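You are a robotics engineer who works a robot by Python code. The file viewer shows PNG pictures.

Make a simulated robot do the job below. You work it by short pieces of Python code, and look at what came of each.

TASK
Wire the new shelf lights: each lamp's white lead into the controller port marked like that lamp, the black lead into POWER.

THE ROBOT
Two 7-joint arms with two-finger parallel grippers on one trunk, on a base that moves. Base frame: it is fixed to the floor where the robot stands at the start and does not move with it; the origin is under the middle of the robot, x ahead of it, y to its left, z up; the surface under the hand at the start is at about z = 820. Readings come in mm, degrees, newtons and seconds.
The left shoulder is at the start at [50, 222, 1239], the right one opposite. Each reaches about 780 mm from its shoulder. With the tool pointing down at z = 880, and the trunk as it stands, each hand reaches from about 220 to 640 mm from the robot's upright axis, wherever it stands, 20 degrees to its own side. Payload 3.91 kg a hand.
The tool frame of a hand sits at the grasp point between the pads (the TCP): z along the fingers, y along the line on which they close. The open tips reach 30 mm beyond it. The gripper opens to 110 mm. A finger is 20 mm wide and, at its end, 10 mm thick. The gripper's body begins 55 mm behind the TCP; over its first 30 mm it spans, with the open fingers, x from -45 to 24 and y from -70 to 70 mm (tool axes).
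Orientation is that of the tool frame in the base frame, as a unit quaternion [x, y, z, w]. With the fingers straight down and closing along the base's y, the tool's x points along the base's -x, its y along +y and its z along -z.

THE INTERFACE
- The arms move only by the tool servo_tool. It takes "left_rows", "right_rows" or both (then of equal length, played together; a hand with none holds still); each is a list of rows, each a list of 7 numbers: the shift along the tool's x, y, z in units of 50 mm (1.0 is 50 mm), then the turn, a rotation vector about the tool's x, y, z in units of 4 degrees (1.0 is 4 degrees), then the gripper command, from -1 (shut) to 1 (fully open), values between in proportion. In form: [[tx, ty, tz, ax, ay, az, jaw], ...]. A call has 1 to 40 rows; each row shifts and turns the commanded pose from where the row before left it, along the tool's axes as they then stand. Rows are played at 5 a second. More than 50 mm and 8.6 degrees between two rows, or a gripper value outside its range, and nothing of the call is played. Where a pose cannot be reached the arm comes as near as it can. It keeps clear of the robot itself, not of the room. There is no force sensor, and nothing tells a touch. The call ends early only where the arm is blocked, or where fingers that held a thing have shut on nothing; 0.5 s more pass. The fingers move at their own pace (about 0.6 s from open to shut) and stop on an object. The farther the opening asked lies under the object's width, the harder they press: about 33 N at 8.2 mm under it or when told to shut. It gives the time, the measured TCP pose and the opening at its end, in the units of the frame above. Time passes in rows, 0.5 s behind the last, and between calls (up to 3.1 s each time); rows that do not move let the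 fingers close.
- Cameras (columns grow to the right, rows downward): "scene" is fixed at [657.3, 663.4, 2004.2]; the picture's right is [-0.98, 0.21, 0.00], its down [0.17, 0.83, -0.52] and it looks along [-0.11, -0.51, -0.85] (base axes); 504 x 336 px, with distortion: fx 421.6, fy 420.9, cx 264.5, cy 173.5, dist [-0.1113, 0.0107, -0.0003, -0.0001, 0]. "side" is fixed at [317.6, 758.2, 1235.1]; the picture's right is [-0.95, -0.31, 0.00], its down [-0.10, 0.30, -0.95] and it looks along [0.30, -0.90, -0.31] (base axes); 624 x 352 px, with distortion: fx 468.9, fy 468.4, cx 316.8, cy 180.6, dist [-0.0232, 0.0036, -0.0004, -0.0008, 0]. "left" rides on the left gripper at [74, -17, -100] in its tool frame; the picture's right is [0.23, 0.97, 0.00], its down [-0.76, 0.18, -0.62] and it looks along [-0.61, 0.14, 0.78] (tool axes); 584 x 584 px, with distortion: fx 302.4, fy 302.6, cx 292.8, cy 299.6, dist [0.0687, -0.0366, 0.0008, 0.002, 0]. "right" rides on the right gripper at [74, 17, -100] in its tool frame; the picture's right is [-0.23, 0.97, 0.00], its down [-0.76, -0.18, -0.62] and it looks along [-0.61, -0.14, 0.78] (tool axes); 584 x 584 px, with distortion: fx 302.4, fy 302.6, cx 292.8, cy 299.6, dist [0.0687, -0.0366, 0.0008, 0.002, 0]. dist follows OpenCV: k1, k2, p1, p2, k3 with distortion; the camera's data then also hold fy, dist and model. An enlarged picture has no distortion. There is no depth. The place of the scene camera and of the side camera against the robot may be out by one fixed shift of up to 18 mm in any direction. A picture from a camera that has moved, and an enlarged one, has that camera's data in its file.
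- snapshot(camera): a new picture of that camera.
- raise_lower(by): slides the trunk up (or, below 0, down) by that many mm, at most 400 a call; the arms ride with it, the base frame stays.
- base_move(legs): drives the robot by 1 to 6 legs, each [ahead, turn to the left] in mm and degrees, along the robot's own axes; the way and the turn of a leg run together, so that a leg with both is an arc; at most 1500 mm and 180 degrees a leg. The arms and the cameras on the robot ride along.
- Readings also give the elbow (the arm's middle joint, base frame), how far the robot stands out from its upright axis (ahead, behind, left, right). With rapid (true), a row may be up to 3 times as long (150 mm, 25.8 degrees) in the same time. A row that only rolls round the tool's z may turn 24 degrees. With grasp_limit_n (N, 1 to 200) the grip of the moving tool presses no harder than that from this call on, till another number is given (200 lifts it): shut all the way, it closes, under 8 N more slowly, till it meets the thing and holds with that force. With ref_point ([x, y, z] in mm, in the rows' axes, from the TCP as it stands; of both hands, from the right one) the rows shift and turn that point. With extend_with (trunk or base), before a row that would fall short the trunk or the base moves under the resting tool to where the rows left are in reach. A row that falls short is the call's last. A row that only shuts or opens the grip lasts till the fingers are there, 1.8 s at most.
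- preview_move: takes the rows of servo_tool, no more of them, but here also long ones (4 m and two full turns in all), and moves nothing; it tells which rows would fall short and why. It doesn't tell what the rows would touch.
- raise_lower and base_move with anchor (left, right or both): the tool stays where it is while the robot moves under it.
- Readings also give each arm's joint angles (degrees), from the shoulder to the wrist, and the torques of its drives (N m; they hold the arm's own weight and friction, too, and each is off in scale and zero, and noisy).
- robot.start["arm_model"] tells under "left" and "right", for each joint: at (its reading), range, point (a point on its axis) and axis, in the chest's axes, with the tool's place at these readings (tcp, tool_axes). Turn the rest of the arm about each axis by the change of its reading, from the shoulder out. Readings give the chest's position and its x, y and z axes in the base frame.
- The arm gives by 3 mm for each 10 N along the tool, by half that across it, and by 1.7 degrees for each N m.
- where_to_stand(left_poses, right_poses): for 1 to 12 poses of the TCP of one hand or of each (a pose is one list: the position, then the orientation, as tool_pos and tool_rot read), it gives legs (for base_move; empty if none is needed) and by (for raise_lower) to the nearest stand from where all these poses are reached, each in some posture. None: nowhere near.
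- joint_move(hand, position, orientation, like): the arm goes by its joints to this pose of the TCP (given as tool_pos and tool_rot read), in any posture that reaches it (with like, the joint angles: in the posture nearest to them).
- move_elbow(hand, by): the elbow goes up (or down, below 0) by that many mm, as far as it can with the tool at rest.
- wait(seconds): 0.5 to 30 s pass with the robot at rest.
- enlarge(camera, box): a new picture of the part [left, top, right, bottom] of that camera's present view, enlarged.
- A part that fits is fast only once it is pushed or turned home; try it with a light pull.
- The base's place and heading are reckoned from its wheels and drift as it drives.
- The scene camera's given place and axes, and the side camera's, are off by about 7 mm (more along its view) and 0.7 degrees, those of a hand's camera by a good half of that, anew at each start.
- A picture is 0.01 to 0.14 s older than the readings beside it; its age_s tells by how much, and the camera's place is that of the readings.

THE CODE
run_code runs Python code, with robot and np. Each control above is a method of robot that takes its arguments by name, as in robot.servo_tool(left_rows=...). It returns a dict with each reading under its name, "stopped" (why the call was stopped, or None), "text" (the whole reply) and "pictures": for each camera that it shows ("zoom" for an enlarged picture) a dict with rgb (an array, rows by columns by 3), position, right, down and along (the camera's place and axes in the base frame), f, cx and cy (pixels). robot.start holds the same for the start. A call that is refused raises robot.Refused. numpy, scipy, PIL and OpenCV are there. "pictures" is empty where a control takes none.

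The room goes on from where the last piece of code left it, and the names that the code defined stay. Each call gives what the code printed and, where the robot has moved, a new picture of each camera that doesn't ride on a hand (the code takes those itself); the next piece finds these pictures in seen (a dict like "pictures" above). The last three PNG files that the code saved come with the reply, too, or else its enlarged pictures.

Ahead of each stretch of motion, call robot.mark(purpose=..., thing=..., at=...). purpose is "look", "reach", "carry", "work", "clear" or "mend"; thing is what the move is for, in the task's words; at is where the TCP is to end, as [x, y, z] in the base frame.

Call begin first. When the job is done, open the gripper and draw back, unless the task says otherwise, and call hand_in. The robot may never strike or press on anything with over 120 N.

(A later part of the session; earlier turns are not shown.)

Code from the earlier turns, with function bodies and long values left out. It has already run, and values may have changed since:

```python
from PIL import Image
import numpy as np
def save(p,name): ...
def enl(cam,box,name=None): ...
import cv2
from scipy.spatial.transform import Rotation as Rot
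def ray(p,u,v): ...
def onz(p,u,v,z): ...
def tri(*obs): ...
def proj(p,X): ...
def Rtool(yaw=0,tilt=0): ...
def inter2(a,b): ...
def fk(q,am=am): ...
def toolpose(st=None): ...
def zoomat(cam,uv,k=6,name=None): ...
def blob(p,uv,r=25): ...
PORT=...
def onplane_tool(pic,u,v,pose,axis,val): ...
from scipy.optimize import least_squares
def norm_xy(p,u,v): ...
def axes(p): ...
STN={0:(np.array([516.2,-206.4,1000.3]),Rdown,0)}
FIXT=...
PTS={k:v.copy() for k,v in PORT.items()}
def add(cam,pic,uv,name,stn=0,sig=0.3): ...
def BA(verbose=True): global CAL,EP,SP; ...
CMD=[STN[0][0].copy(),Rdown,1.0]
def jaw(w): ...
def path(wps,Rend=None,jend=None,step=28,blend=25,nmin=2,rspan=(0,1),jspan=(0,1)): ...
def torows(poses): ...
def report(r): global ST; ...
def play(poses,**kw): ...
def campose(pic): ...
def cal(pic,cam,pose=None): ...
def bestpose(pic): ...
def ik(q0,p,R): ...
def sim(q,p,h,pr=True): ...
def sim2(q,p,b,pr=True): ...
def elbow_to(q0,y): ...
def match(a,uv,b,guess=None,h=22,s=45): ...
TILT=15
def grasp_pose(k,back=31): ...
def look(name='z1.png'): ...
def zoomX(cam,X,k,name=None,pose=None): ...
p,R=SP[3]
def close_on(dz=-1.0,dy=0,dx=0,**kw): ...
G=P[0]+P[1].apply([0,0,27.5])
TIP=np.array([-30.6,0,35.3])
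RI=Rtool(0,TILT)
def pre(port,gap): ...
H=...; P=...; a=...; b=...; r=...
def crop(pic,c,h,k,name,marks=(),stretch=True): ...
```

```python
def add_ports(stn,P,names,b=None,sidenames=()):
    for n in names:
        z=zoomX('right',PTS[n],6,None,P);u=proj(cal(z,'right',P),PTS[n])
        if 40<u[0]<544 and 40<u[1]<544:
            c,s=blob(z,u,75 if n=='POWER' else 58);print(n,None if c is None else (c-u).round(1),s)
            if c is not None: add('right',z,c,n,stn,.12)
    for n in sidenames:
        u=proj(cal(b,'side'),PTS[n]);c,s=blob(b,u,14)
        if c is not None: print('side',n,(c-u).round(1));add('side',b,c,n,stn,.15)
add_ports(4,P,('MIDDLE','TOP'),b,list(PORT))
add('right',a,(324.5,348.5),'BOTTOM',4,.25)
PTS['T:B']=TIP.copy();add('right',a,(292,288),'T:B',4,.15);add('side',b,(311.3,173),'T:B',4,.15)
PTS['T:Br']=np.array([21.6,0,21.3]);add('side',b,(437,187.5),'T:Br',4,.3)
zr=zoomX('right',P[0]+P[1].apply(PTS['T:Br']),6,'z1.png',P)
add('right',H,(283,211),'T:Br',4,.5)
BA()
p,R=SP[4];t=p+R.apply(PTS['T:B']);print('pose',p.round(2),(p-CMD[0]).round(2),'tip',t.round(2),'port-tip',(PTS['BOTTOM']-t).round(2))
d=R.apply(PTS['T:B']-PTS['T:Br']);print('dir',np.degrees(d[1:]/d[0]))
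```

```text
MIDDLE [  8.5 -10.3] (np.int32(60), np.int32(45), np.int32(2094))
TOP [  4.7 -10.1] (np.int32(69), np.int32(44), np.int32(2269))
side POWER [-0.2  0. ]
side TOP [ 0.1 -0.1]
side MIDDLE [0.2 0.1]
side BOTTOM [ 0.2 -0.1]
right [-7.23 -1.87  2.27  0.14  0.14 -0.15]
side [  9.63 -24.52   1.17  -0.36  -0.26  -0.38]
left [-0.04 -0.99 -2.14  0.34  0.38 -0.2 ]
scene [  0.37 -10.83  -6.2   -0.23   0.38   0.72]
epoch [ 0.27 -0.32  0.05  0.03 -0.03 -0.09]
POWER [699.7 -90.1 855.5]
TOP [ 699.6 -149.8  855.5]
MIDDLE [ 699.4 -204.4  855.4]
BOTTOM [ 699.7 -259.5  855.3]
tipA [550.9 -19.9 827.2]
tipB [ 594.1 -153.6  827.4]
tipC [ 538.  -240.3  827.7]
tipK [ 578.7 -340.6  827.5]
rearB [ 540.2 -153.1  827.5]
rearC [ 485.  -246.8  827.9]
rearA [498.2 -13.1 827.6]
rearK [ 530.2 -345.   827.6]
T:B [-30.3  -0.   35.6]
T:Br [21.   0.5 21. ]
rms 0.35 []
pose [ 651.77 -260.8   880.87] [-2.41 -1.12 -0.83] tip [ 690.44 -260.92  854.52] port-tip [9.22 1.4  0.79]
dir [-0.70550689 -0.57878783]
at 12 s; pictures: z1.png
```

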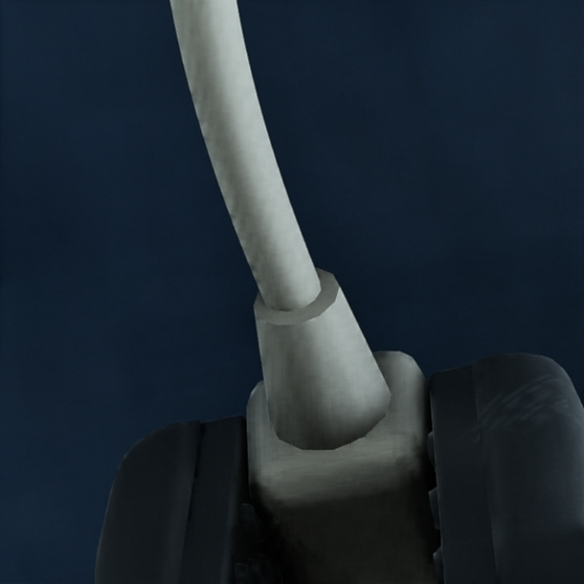

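```python
e=CMD[0]+[7.5,1.4,0.8]
robot.mark(purpose='carry',thing="BOTTOM lamp's white lead",at=[float(v) for v in e])
r=play(path([e],nmin=3))
def peek(port,n1='z1.png',n2='z2.png'):
    global H,P,a,b
    H,P=look(None)
    a=zoomX('right',P[0]+P[1].apply([-30.6,0,35.3]),6,None,P);b=zoomX('side',PTS[port]-[10,0,0],6)
    u=proj(cal(b,'side'),PTS[port]);print('port in side',u.round(1))
    crop(a,(295,290),80,5,n1);crop(b,u+[22,0],40,10,n2,marks=[proj(cal(b,'side'),PTS[port]-[d,0,0]) for d in (0,5,10,15,20)])
peek('BOTTOM')
```

```text
stopped None t 12.7 pos [ 661.7 -259.9  884.2] -cmd [ 0.  -1.6  1.7] rot-cmd [-0.1  -0.4  -0.13] w 12.9
  elbow [327.2, -292.5, 1039.7] q [43.0, 15.0, -18.9, 60.2, 21.6, -83.7, 8.2] tq [16.07, 0.93, 1.77, 4.67, 0.1, 0.28, -0.02] base [69.9, -1.5, 0.1] chest [65.6, 0.2, 1239.0]
best [ 661.8 -260.3  883.9] -cmd [ 0.1 -2.   1.4] [-0.06 -0.4  -0.03]
port in side [288.3 172.4]
z1.png origin 215 210 k 5
z2.png origin 270 132 k 10
at 13 s; pictures: scene, side, z1.png, z2.png
```

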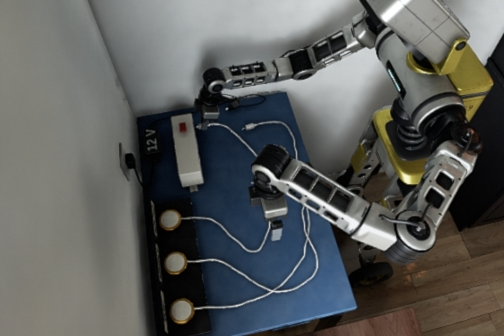

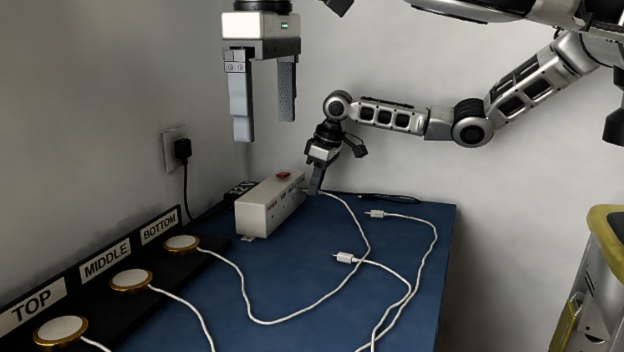

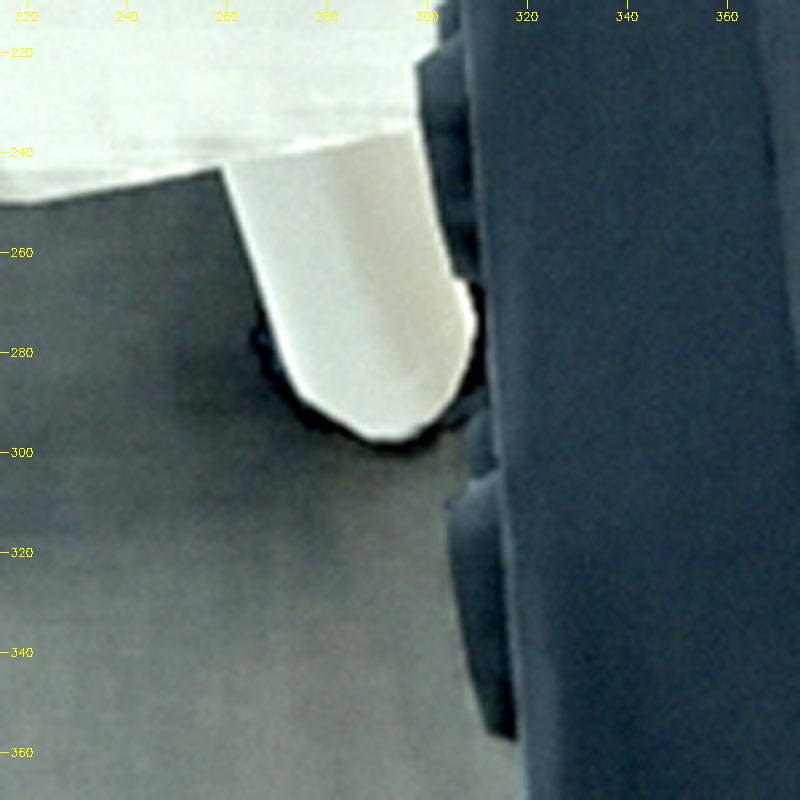

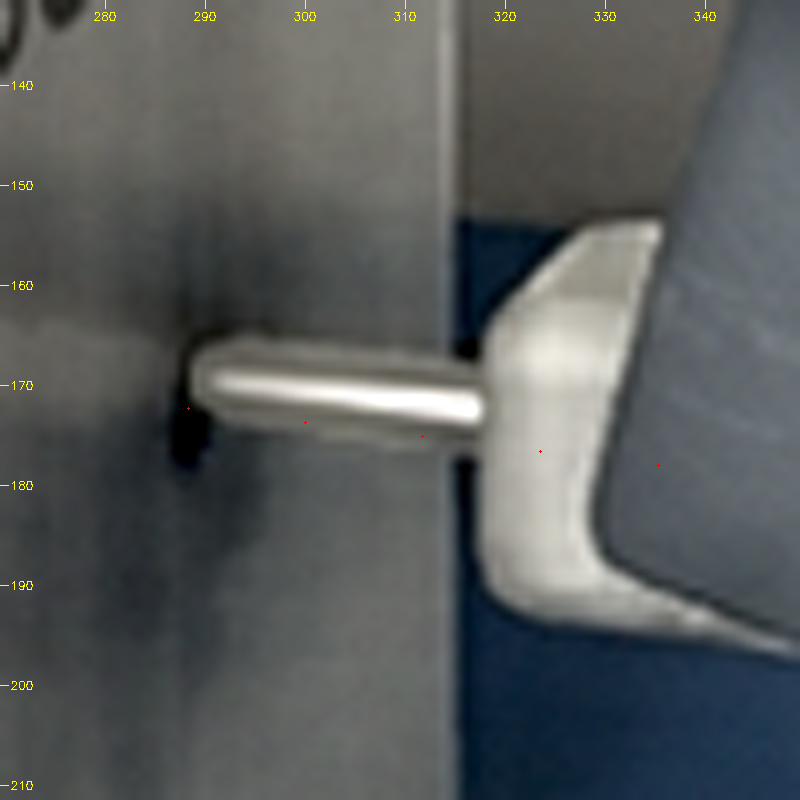

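```python
def locate(P,names):
    # hand position from the ports seen by the hand camera
    ob=[]
    for n in names:
        z=zoomX('right',PTS[n],6,None,P);u=proj(cal(z,'right',P),PTS[n])
        if 40<u[0]<544 and 40<u[1]<544:
            c,s=blob(z,u,80 if n=='POWER' else 62)
            if c is not None: ob.append((n,z,c))
    return ob
peek('BOTTOM');print(robot.snapshot(camera='side').get('t'))
ob=locate(P,('MIDDLE','TOP'))
def solve(P,ob,tipname,b,uvb,port):
    def r(x):
        Q=(P[0]+x[:3],Rot.from_rotvec(np.radians(x[3:]))*P[1]);o=list(x[:3]/.8)+list(x[3:]/.1)
        for n,z,c in ob: o+=list((proj(cal(z,'right',Q),PTS[n])-c)/2)
        if uvb is not None: o+=list((proj(cal(b,'side'),Q[0]+Q[1].apply(PTS[tipname]))-uvb)/.4)
        return np.array(o)
    s=least_squares(r,np.zeros(6));x=s.x;Q=(P[0]+x[:3],Rot.from_rotvec(np.radians(x[3:]))*P[1])
    d=PTS[port]-(Q[0]+Q[1].apply(PTS[tipname]));print('pose-cmd',(Q[0]-CMD[0]).round(2),'port-tip',d.round(2),'res',s.fun.round(1));return d
d=solve(P,ob,'T:B',b,(289,169.5),'BOTTOM')
```

```text
best [ 661.8 -260.3  883.9] -cmd [ 0.1 -2.   1.4] [-0.06 -0.4  -0.03]
port in side [288.3 172.4]
z1.png origin 215 210 k 5
z2.png origin 270 132 k 10
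None
pose-cmd [-0.77 -1.47  0.46] port-tip [ 0.06  0.29 -1.33] res [-1.1  0.7 -1.2  0.8  0.2 -0.5  0.1  0.5  0.2  0.6 -0.8 -1.2]
at 13 s; pictures: z1.png, z2.png
```

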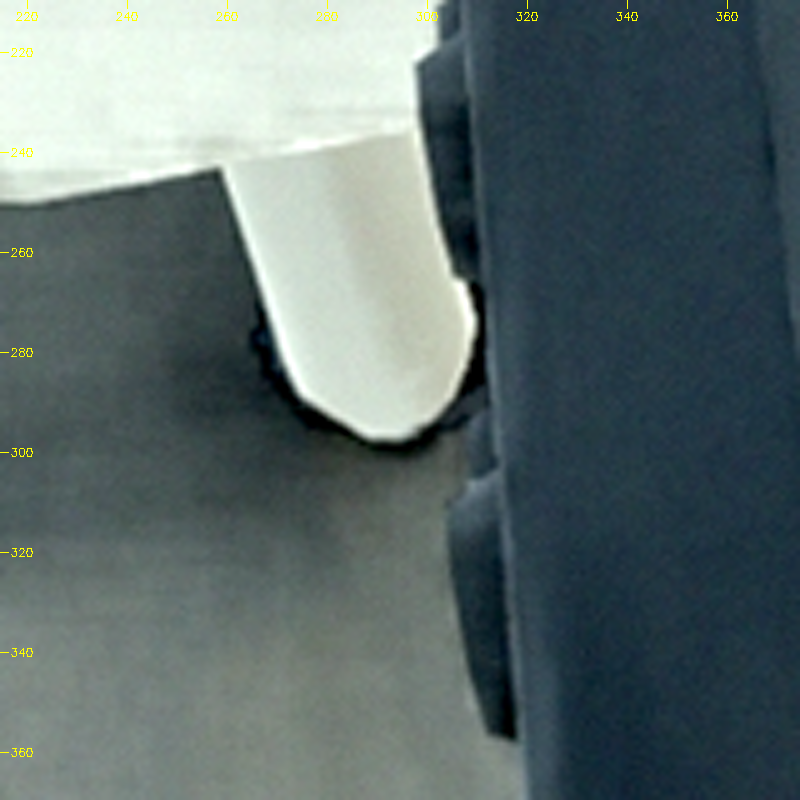

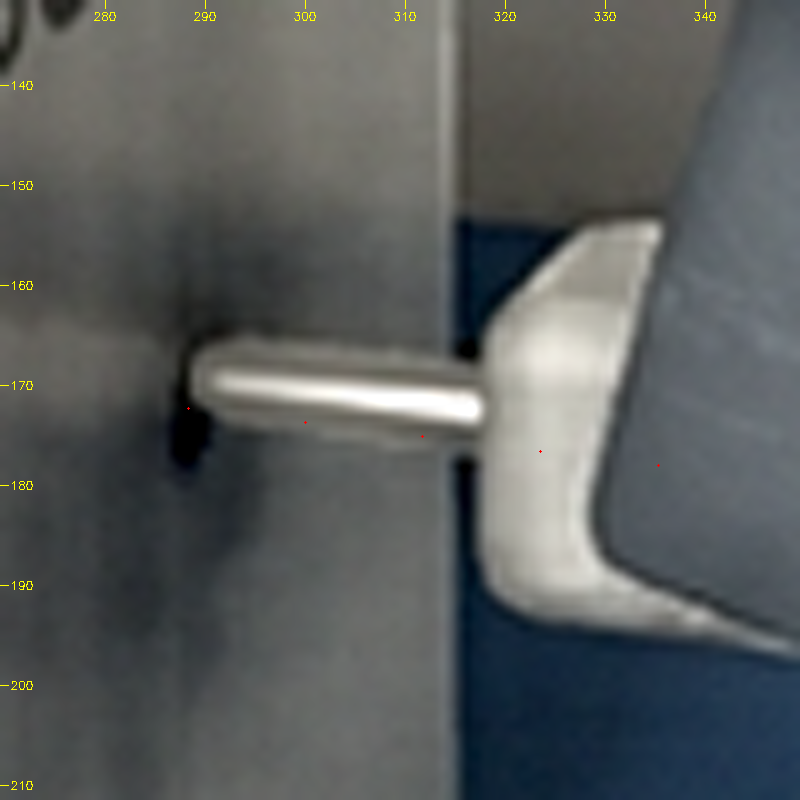

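```python
c=CMD[0].copy();e=c+[5,0.3,-1.3]
robot.mark(purpose='work',thing="BOTTOM lamp's white lead into the BOTTOM port",at=[float(v) for v in e+[10,0,0]])
r=play([(c+[0,0.3,-1.2],CMD[1],-1.),(c+[0.8,0.3,-1.3],CMD[1],-1.),(c+[2.8,0.3,-1.3],CMD[1],-1.),(e,CMD[1],-1.)])
peek('BOTTOM');d=solve(P,locate(P,('MIDDLE','TOP')),'T:B',b,None,'BOTTOM')
```

```text
stopped None t 13.7 pos [ 665.6 -257.8  883.6] -cmd [-1.1  0.2  2.4] rot-cmd [-0.1   0.07 -0.13] w 12.9
  elbow [333.9, -291.5, 1045.1] q [44.2, 14.4, -19.2, 58.0, 21.3, -83.3, 8.1] tq [17.05, -0.04, 1.59, 5.89, 0.2, 0.8, 0.02] base [69.9, -1.6, 0.1] chest [65.6, 0.1, 1239.0]
best [ 665.6 -257.9  882.7] -cmd [-1.1  0.1  1.5] [-0.16  0.09 -0.13]
port in side [288.3 172.4]
z1.png origin 215 210 k 5
z2.png origin 270 132 k 10
pose-cmd [-1.75 -0.85  0.58] port-tip [-3.73 -0.51  0.18] res [-0.8 -1.2 -1.2 -0.1  0.1 -0.1 -0.4 -0.5  0.1  0.3]
at 14 s; pictures: scene, side, z1.png, z2.png
```

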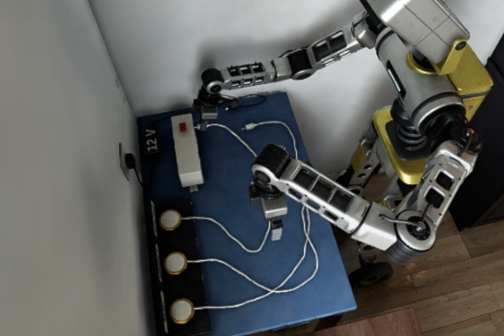

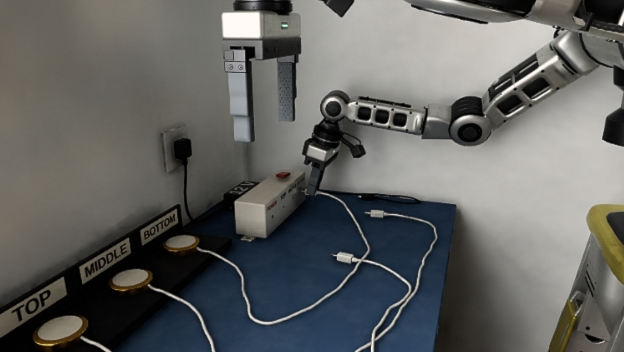

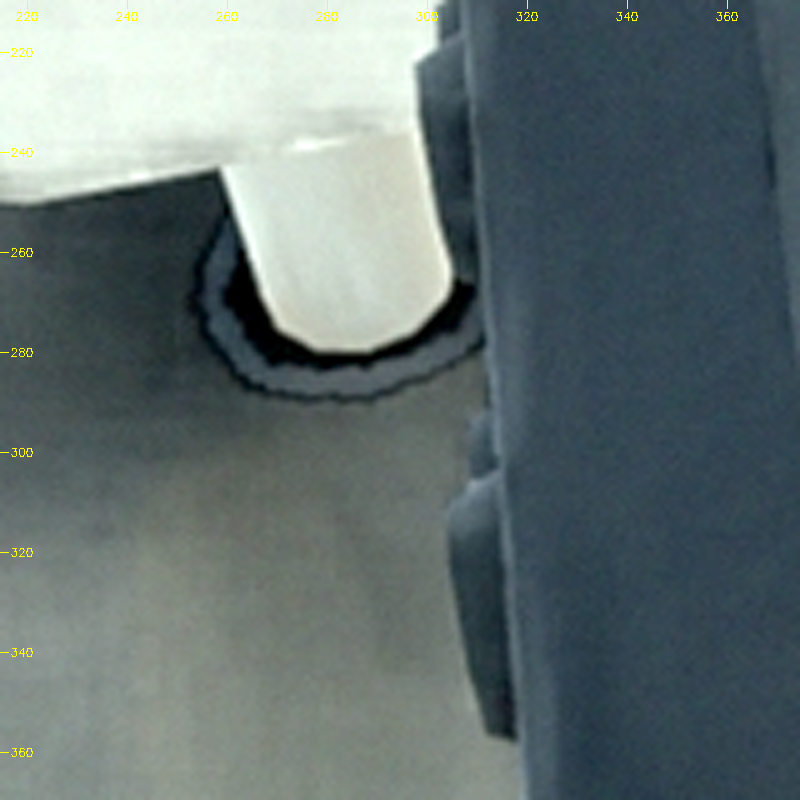

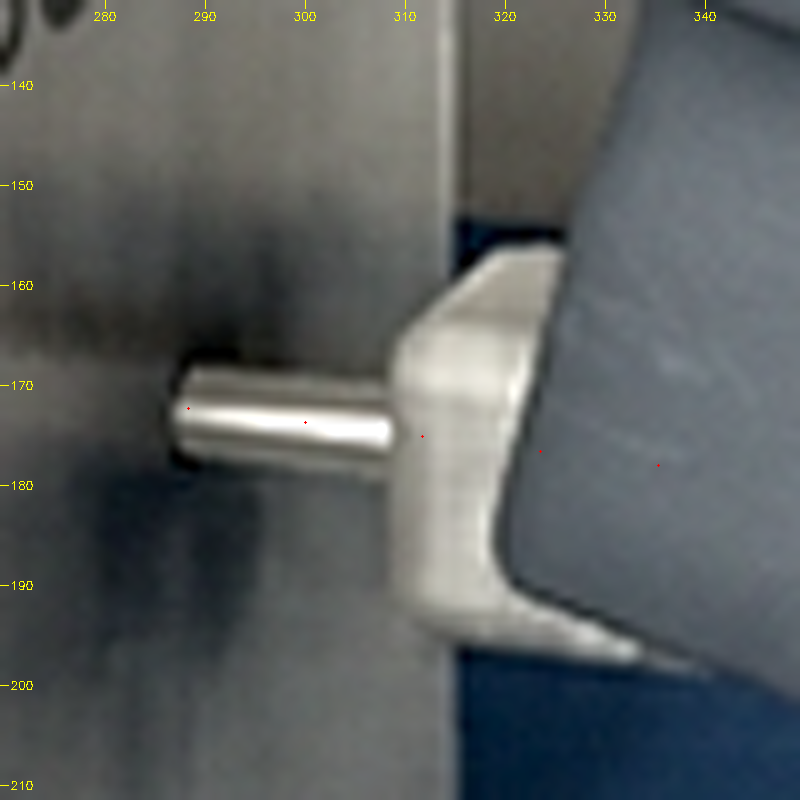

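```python
r=play(path([CMD[0]+[12.5,-0.3,0]],nmin=5))
peek('BOTTOM');d=solve(P,locate(P,('MIDDLE','TOP')),'T:B',b,None,'BOTTOM');save(b,'z3.png');save(a,'z1.png')
```

```text
stopped None t 15.1 pos [ 675.5 -259.   882.5] -cmd [-3.7 -0.7  1.3] rot-cmd [-0.1   0.41 -0.13] w 12.9
  elbow [342.9, -283.7, 1054.4] q [47.2, 13.2, -19.5, 52.4, 21.2, -81.5, 6.9] tq [19.16, 0.22, 1.87, 5.56, 0.22, 2.25, -0.09] base [69.9, -1.5, 0.1] chest [64.3, 0.3, 1237.6]
best [ 675.9 -259.6  882.1] -cmd [-3.3 -1.3  0.9] [-0.17  0.44 -0.14]
port in side [288.3 172.4]
z1.png origin 215 210 k 5
z2.png origin 270 132 k 10
pose-cmd [-4.08 -0.67  0.64] port-tip [-13.74  -0.41   0.35] res [-1.   0.8 -0.4  0.2  0.1  0.1 -0.1 -0.5  0.2  0.3]
at 15 s; pictures: scene, side, z2.png, z3.png, z1.png
```

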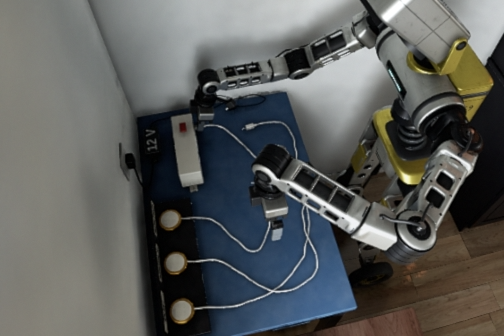

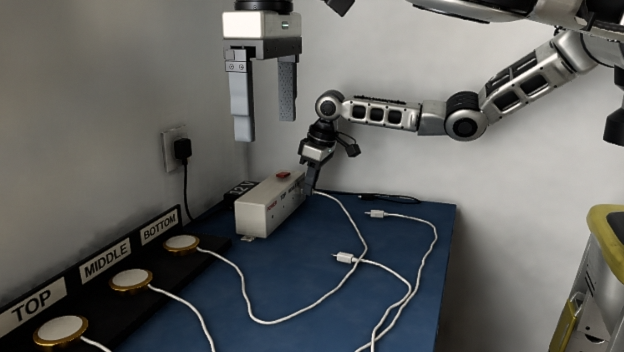

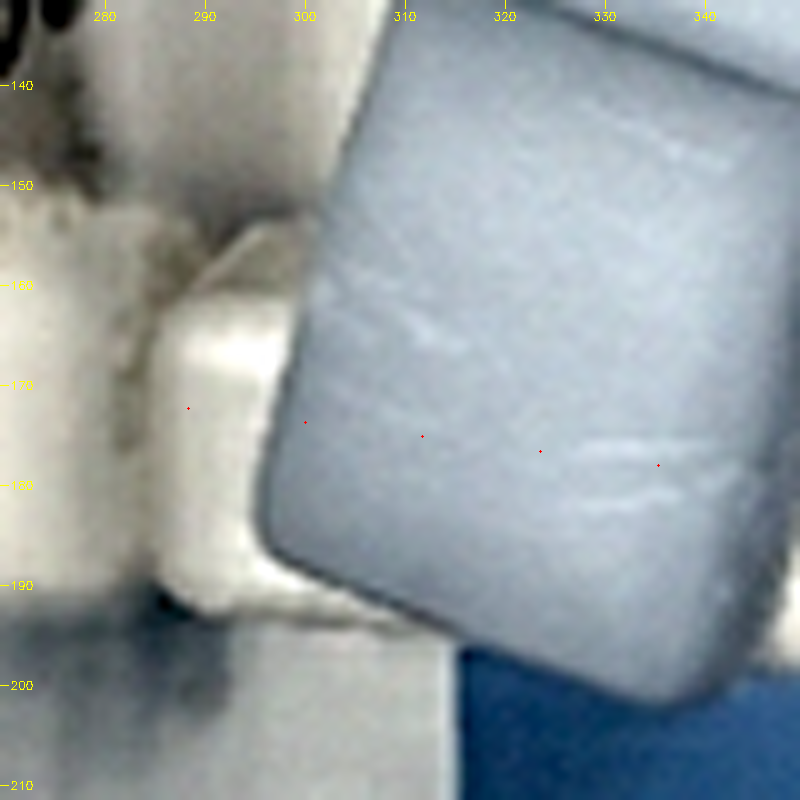

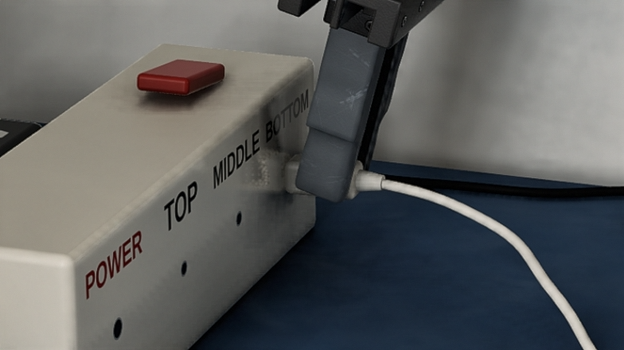

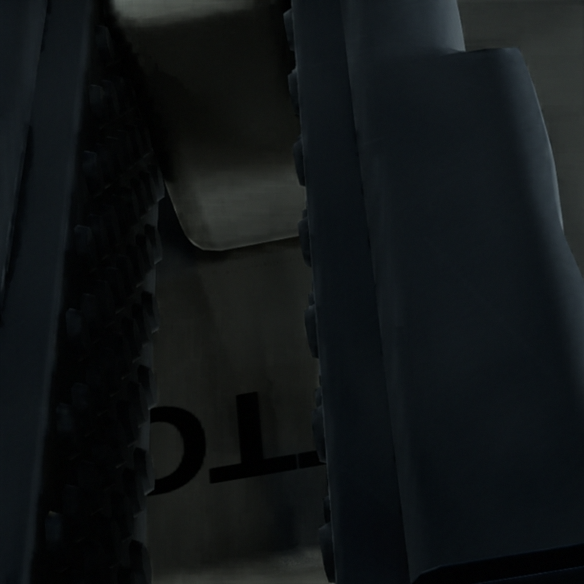

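```python
b_prev=b
r=play(path([CMD[0]+[2.5,0,0]],nmin=2))
peek('BOTTOM');d=solve(P,locate(P,('MIDDLE','TOP')),'T:B',b,None,'BOTTOM');save(a,'z1.png')
print(match(b_prev,(378,182),b,h=12,s=10),match(b_prev,(289,175),b,h=8,s=5))
```

```text
stopped None t 15.8 pos [ 675.8 -259.   882.7] -cmd [-5.9 -0.7  1.5] rot-cmd [-0.1   0.52 -0.13] w 12.9
  elbow [345.0, -284.5, 1056.4] q [47.7, 13.0, -19.5, 51.3, 21.2, -81.4, 6.6] tq [20.52, -0.45, 1.89, 6.4, -0.1, 3.35, 0.03] base [69.8, -1.5, 0.1] chest [62.2, 1.1, 1238.2]
best [ 675.4 -259.3  882.1] -cmd [-6.3 -1.   0.9] [-0.14  0.64 -0.12]
port in side [288.3 172.4]
z1.png origin 215 210 k 5
z2.png origin 270 132 k 10
pose-cmd [-6.45 -0.73  0.83] port-tip [-13.78  -0.36   0.28] res [-0.2  0.3 -0.1  0.2  0.  -0.1 -0.  -0.4  0.1  0.3]
(array([377.5602861 , 181.71566713]), 0.9767013788223267) (array([288.23011701, 174.93235284]), 0.9583466649055481)
at 16 s; pictures: scene, side, z2.png, z1.png
```

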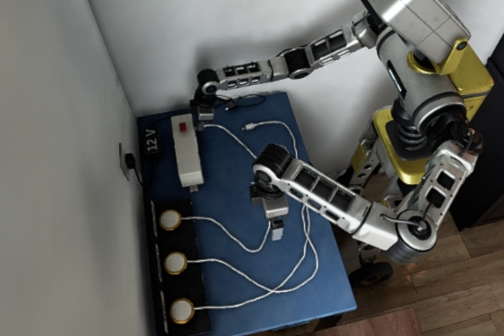

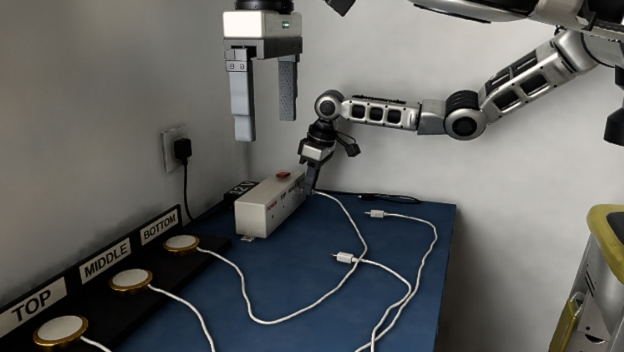

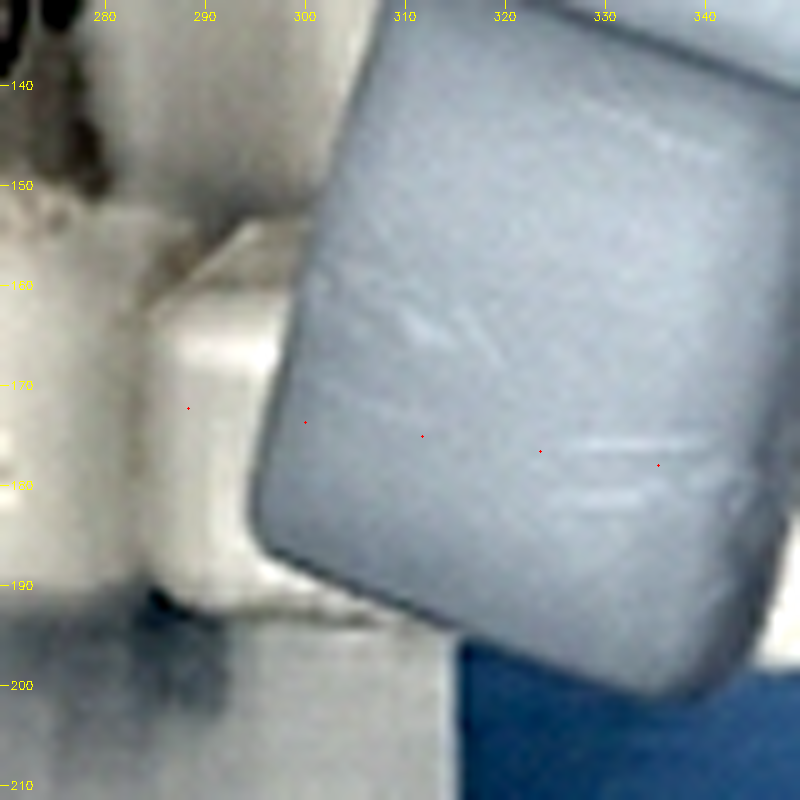

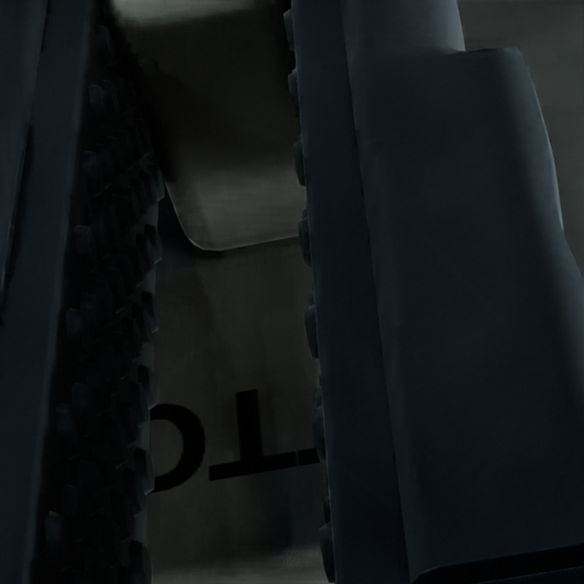

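```python
b_prev=b;HOMEPIC={'BOTTOM':b}
robot.mark(purpose='work',thing="BOTTOM lamp's white lead: light pull",at=[float(v) for v in CMD[0]-[7.2,0,0]])
r=play(path([CMD[0]+[-7.2,0,0]],nmin=3))
peek('BOTTOM');d=solve(P,locate(P,('MIDDLE','TOP')),'T:B',b,None,'BOTTOM');save(a,'z1.png')
print(match(b_prev,(378,182),b,h=12,s=10),match(b_prev,(289,175),b,h=8,s=5))
```

```text
stopped None t 16.7 pos [ 675.3 -259.   882.1] -cmd [ 0.8 -0.7  0.9] rot-cmd [-0.21 -0.29 -0.14] w 12.9
  elbow [340.2, -286.3, 1051.6] q [46.2, 13.6, -19.3, 54.2, 21.1, -81.4, 7.2] tq [15.53, 0.62, 1.59, 4.89, 0.38, 0.0, 0.05] base [70.2, -1.5, 0.1] chest [66.2, -0.2, 1237.1]
best [ 675.1 -259.1  881.5] -cmd [ 0.6 -0.8  0.3] [-0.2  -0.3  -0.14]
port in side [288.3 172.4]
z1.png origin 215 210 k 5
z2.png origin 270 132 k 10
pose-cmd [ 0.33 -0.65  0.34] port-tip [-13.8   -0.39   0.14] res [-0.4  0.2  0.1  0.3  0.  -0.1 -0.2 -0.5  0.2  0.4]
(array([378.12177053, 183.58086389]), 0.9759077429771423) (array([289.0268887 , 175.92640717]), 0.9834970235824585)
at 17 s; pictures: scene, side, z2.png, z1.png
```

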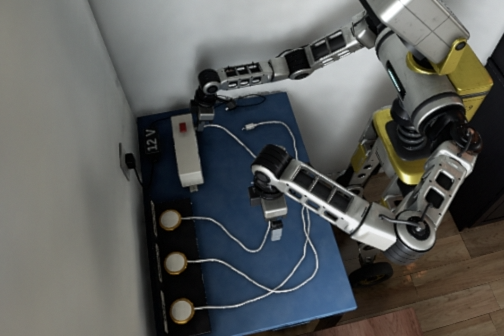

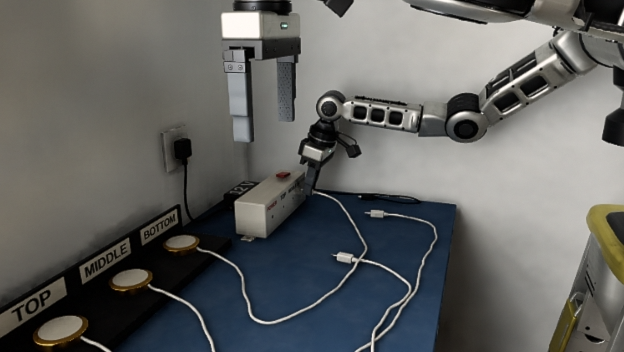

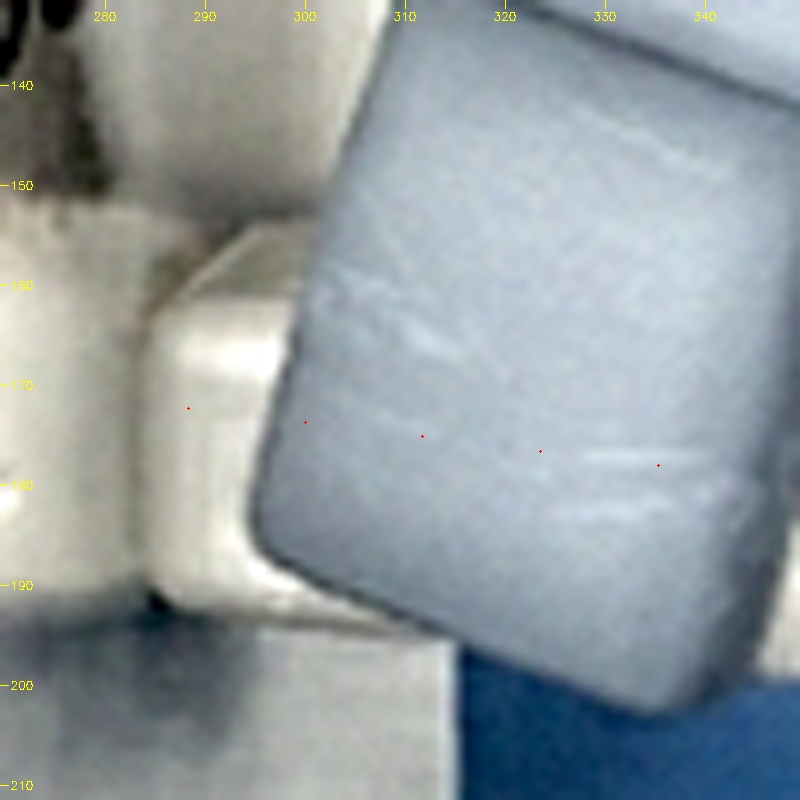

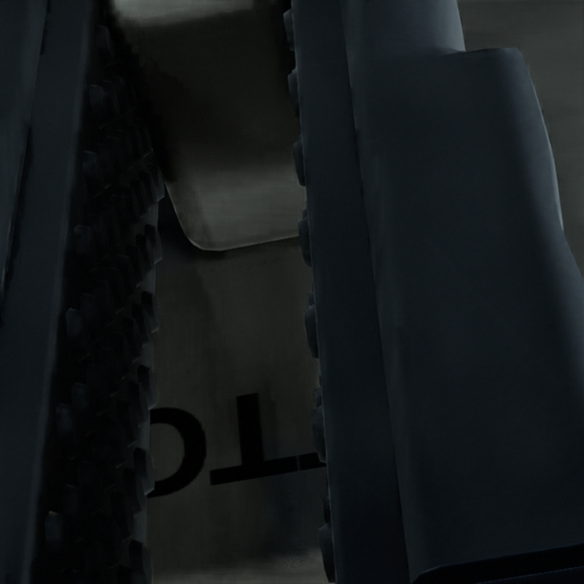

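```python
r=play(path([CMD[0]+[-1.2,0,0]],nmin=1))
peek('BOTTOM');d=solve(P,locate(P,('MIDDLE','TOP')),'T:B',b,None,'BOTTOM')
print(match(b_prev,(378,182),b,h=12,s=10),match(b_prev,(289,175),b,h=8,s=5))
SA=zoomat('side',(352,259),5,'z1.png');CA=zoomat('scene',(262,175),5,'z2.png');save(H,'z3.png')
```

```text
stopped None t 17.0 pos [ 675.2 -259.   882. ] -cmd [ 1.9 -0.7  0.8] rot-cmd [-0.21 -0.51 -0.14] w 12.9
  elbow [337.4, -283.6, 1050.9] q [46.0, 13.7, -19.3, 54.6, 21.1, -81.3, 7.3] tq [14.88, 0.83, 1.41, 5.02, 0.5, -0.7, 0.05] base [70.1, -1.5, 0.1] chest [66.4, -0.3, 1237.1]
best [ 675.2 -259.3  881.4] -cmd [ 1.9 -1.   0.2] [-0.18 -0.51 -0.17]
port in side [288.3 172.4]
z1.png origin 215 210 k 5
z2.png origin 270 132 k 10
pose-cmd [ 1.44 -0.64  0.22] port-tip [-13.8   -0.4    0.14] res [-0.6  0.5  0.   0.2  0.   0.  -0.2 -0.4  0.2  0.3]
(array([378.15306161, 183.71535555]), 0.9773988127708435) (array([289.0943547 , 176.15748623]), 0.9815773367881775)
at 17 s; pictures: scene, side, z1.png, z2.png, z3.png
```

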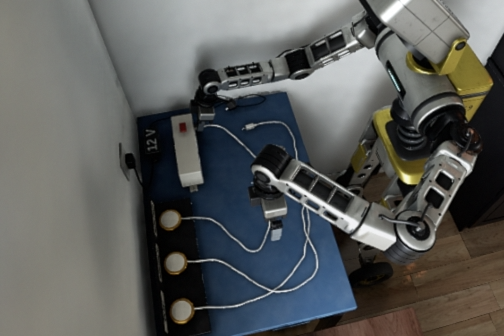

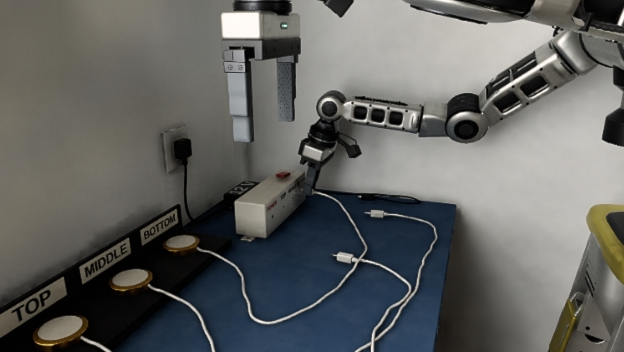

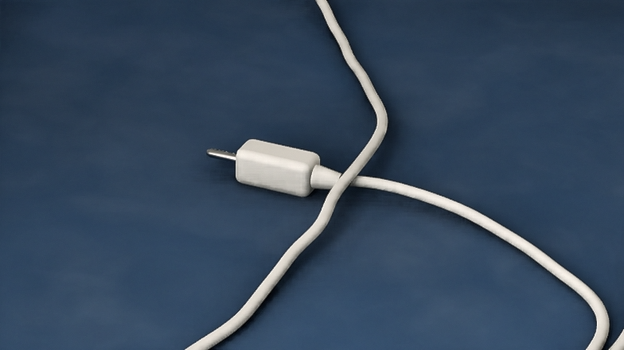

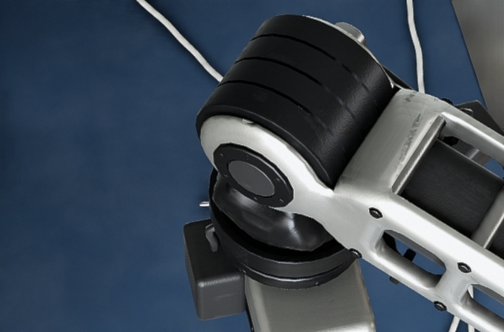

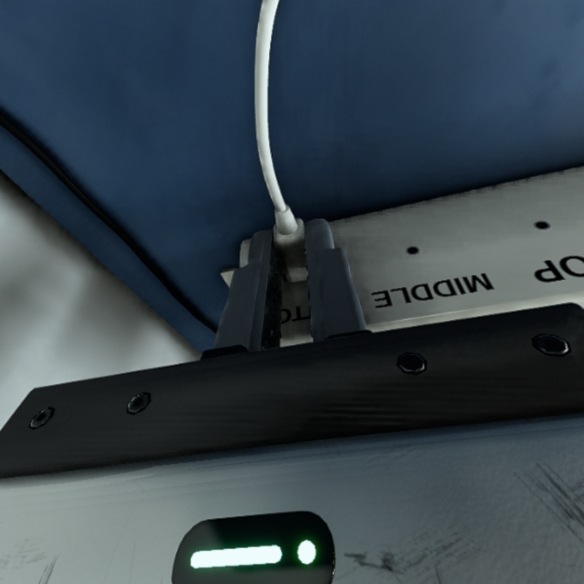

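```python
cs=cal(SA,'side');print(proj(cs,PTS['tipA']),proj(cs,PTS['rearA']))
g,R,yaw=grasp_pose('A');print(g,yaw)
G=g+R.apply([0,0,27.5]);Rz=Rot.from_euler('z',-yaw,degrees=True)
for uv,z in (((352,62),823),((382,120),823),((365,155),827),((345,180),831),((325,215),825),((295,250),823),((240,320),823)):
    X=onz(cs,*uv,z);print(X.round(),Rz.apply(X-G).round(1))
```

```text
[206.9174782  152.12359482] [339.3669731  181.47725708]
[513.06316842 -15.03554818 853.86296022] -7.360116127401944
[ 520. -123.  823.] [  13.6 -106.4   -4.3]
[496. -76. 823.] [-15.8 -62.4  -4.3]
[494. -38. 827.] [-22.8 -24.8  -0.3]
[495.  -9. 831.] [-25.7   3.9   3.7]
[498.   8. 825.] [-24.9  21.   -2.3]
[503.  32. 823.] [-23.4  45.5  -4.3]
[508.  82. 823.] [-24.4  95.9  -4.3]
at 17 s; pictures: none, as the robot has not moved
```

```python
robot.mark(purpose='clear',thing="BOTTOM lamp's white lead",at=[float(v) for v in CMD[0]+[1,0,0]])
r=play([(CMD[0]+[1,0,0],CMD[1],jaw(34))])
g,R,yaw=grasp_pose('A');g=g+[0,0,-0.5]
robot.mark(purpose='reach',thing="MIDDLE lamp's white lead",at=[float(v) for v in g])
r=play(path([CMD[0]+[-12,0,34],g+[0,0,48],g],R,step=36,blend=24,rspan=(.15,.8)))
H,P=look(None);G=P[0]+P[1].apply([0,0,27.5])
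a=zoomX('right',G,3,'z1.png',P);b=zoomX('side',G,6,'z2.png');zz=zoomX('side',PTS['BOTTOM']-[10,0,0],6,'z3.png')
print(proj(cal(a,'right',P),PTS['tipA']),proj(cal(a,'right',P),PTS['rearA']),proj(cal(b,'side'),P[0]+P[1].apply(FIXT['hn'])))
```

```text
stopped None t 17.6 pos [ 675.4 -257.6  882.7] -cmd [1.1 0.7 1.5] rot-cmd [-0.08 -0.06 -0.24] w 33.8
  elbow [339.2, -284.1, 1050.9] q [46.3, 13.5, -19.2, 54.0, 21.2, -81.6, 7.2] tq [16.7, 1.3, 1.81, 4.36, 0.09, 0.12, -0.02] base [69.9, -1.5, 0.1] chest [65.7, 0.0, 1237.1]
stopped None t 21.1 pos [512.4 -15.6 853. ] -cmd [-0.7 -0.6 -0.4] rot-cmd [-0.2  -0.31 -0.07] w 33.8
  elbow [244.4, -185.5, 970.2] q [22.8, -4.8, -37.6, 85.8, -0.9, -96.0, 44.8] tq [10.48, -4.22, 0.71, 5.16, -0.08, 0.18, 0.02] base [69.9, -1.5, 0.1] chest [64.9, 0.7, 1239.0]
best [512.7 -14.9 852.3] -cmd [-0.4  0.2 -1.1] [-0.19 -0.3  -0.04]
[330.48653534 417.37648918] [257.91916043 182.32418813] [280.83216885 216.69840333]
at 21 s; pictures: scene, side, z1.png, z2.png, z3.png
```

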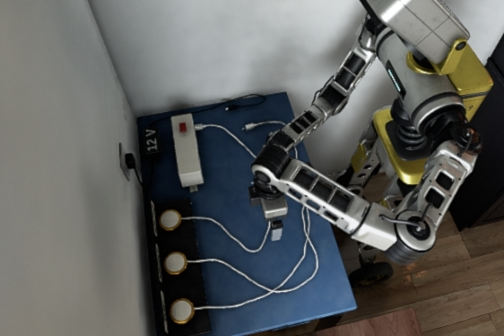

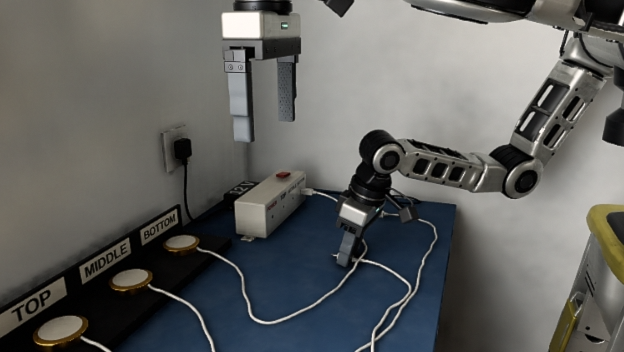

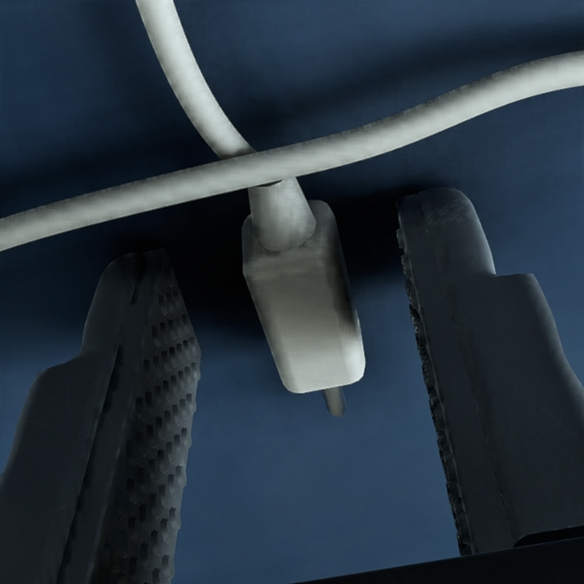

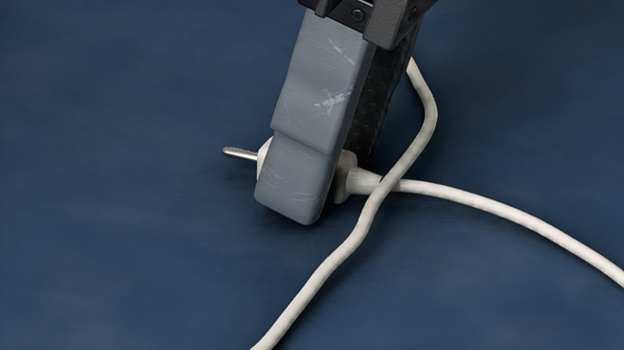

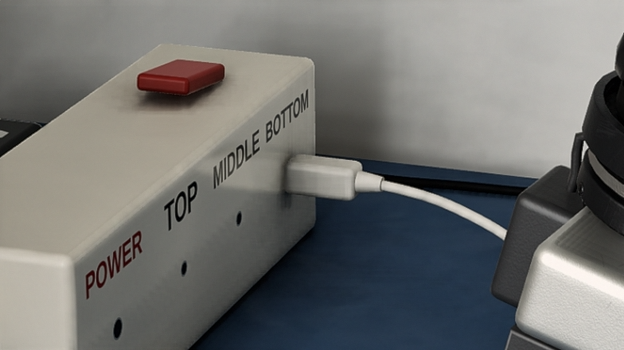

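```python
r=close_on(0,1.1)
TIP=PTS['T:B'].copy()
if 9<r['right_width']<16:
    e=pre('MIDDLE',4.5)+[0,0.9,-0.6]
    robot.mark(purpose='carry',thing="MIDDLE lamp's white lead",at=[float(v) for v in e])
    r=play(path([CMD[0]+[4,-1,15],CMD[0]+[62,-28,22],e+[-32,0,1],e],RI,step=32,blend=30))
    peek('MIDDLE')
```

```text
stopped None t 22.0 pos [512.8 -14.1 851.8] -cmd [-0.3 -0.2 -1.6] rot-cmd [-0.2  -0.31 -0.07] w 13.0
  elbow [243.1, -181.1, 973.6] q [22.9, -5.0, -37.6, 85.6, -1.0, -96.0, 44.9] tq [11.03, -4.66, 0.71, 5.0, -0.09, 0.15, 0.04] base [69.9, -1.5, 0.1] chest [65.0, 0.8, 1239.0]
stopped None t 25.1 pos [ 657.3 -201.9  884.1] -cmd [0.9 1.6 2.7] rot-cmd [-0.08 -0.06 -0.24] w 13.0
  elbow [325.8, -265.0, 1034.4] q [42.7, 10.2, -22.4, 62.3, 18.8, -85.4, 14.9] tq [15.56, -0.04, 1.54, 4.86, -0.13, 0.2, 0.06] base [69.9, -1.5, 0.1] chest [65.0, 0.8, 1239.5]
best [ 656.8 -202.   883.7] -cmd [0.3 1.5 2.4] [-0.02 -0.04 -0.26]
port in side [286.7 173.3]
z1.png origin 215 210 k 5
z2.png origin 268 133 k 10
at 25 s; pictures: scene, side, z1.png, z2.png
```

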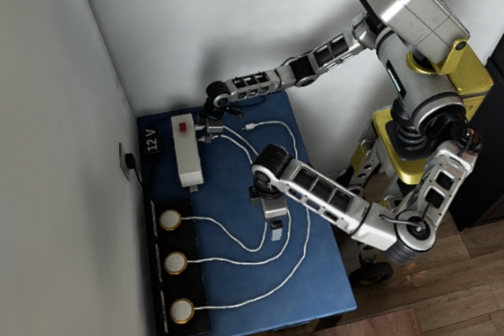

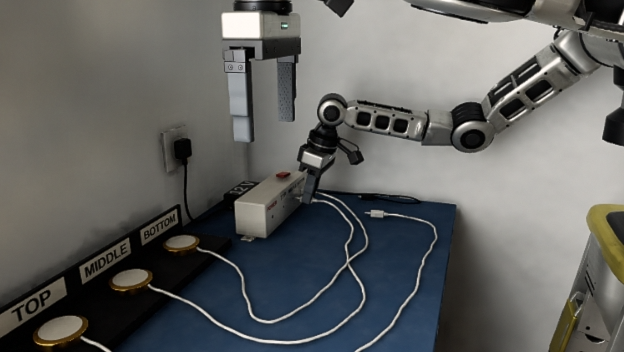

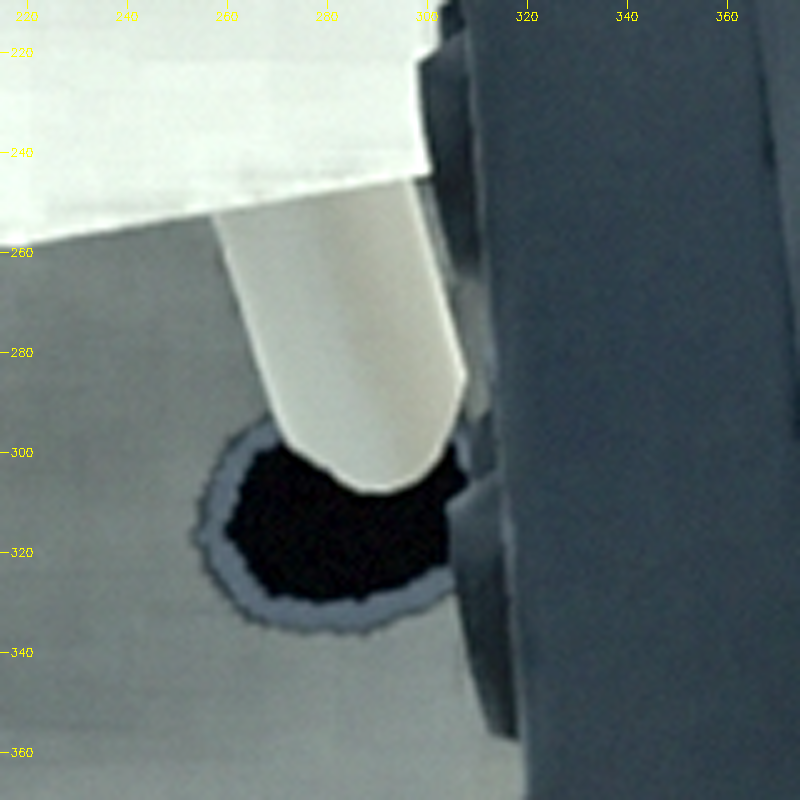

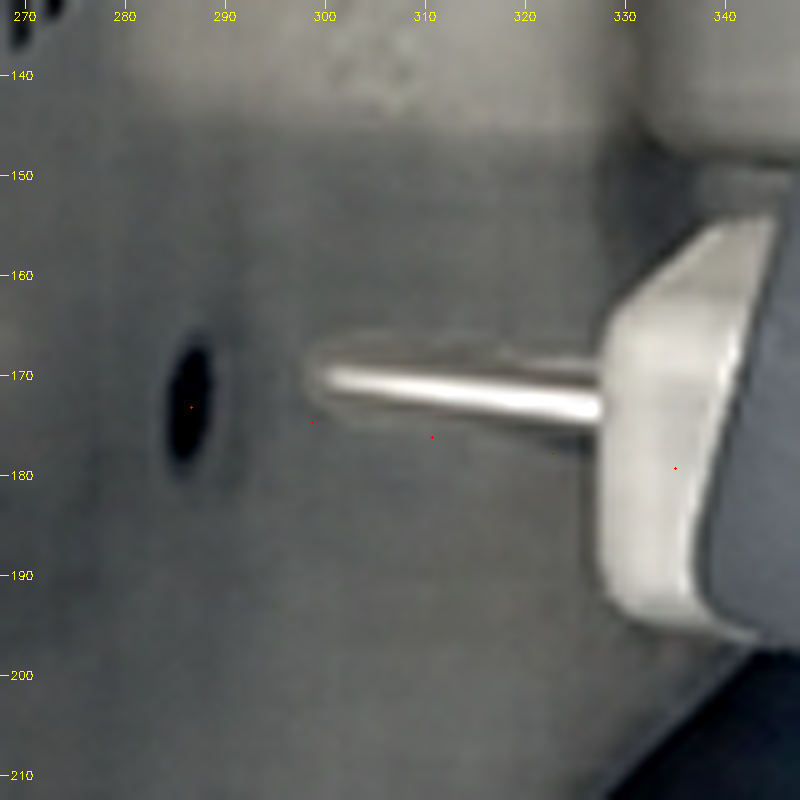

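```python
a0,b0=a,b
peek('MIDDLE')
print(match(a0,(283,313),a,h=25,s=25),match(b0,(315,172),b,h=15,s=10))
```

```text
best [ 656.8 -202.   883.7] -cmd [0.3 1.5 2.4] [-0.02 -0.04 -0.26]
port in side [286.7 173.3]
z1.png origin 215 210 k 5
z2.png origin 268 133 k 10
(array([282.99425964, 312.9951446 ]), 0.9994919896125793) (array([315.02326661, 172.00137815]), 0.9996652007102966)
at 25 s; pictures: z1.png, z2.png
```

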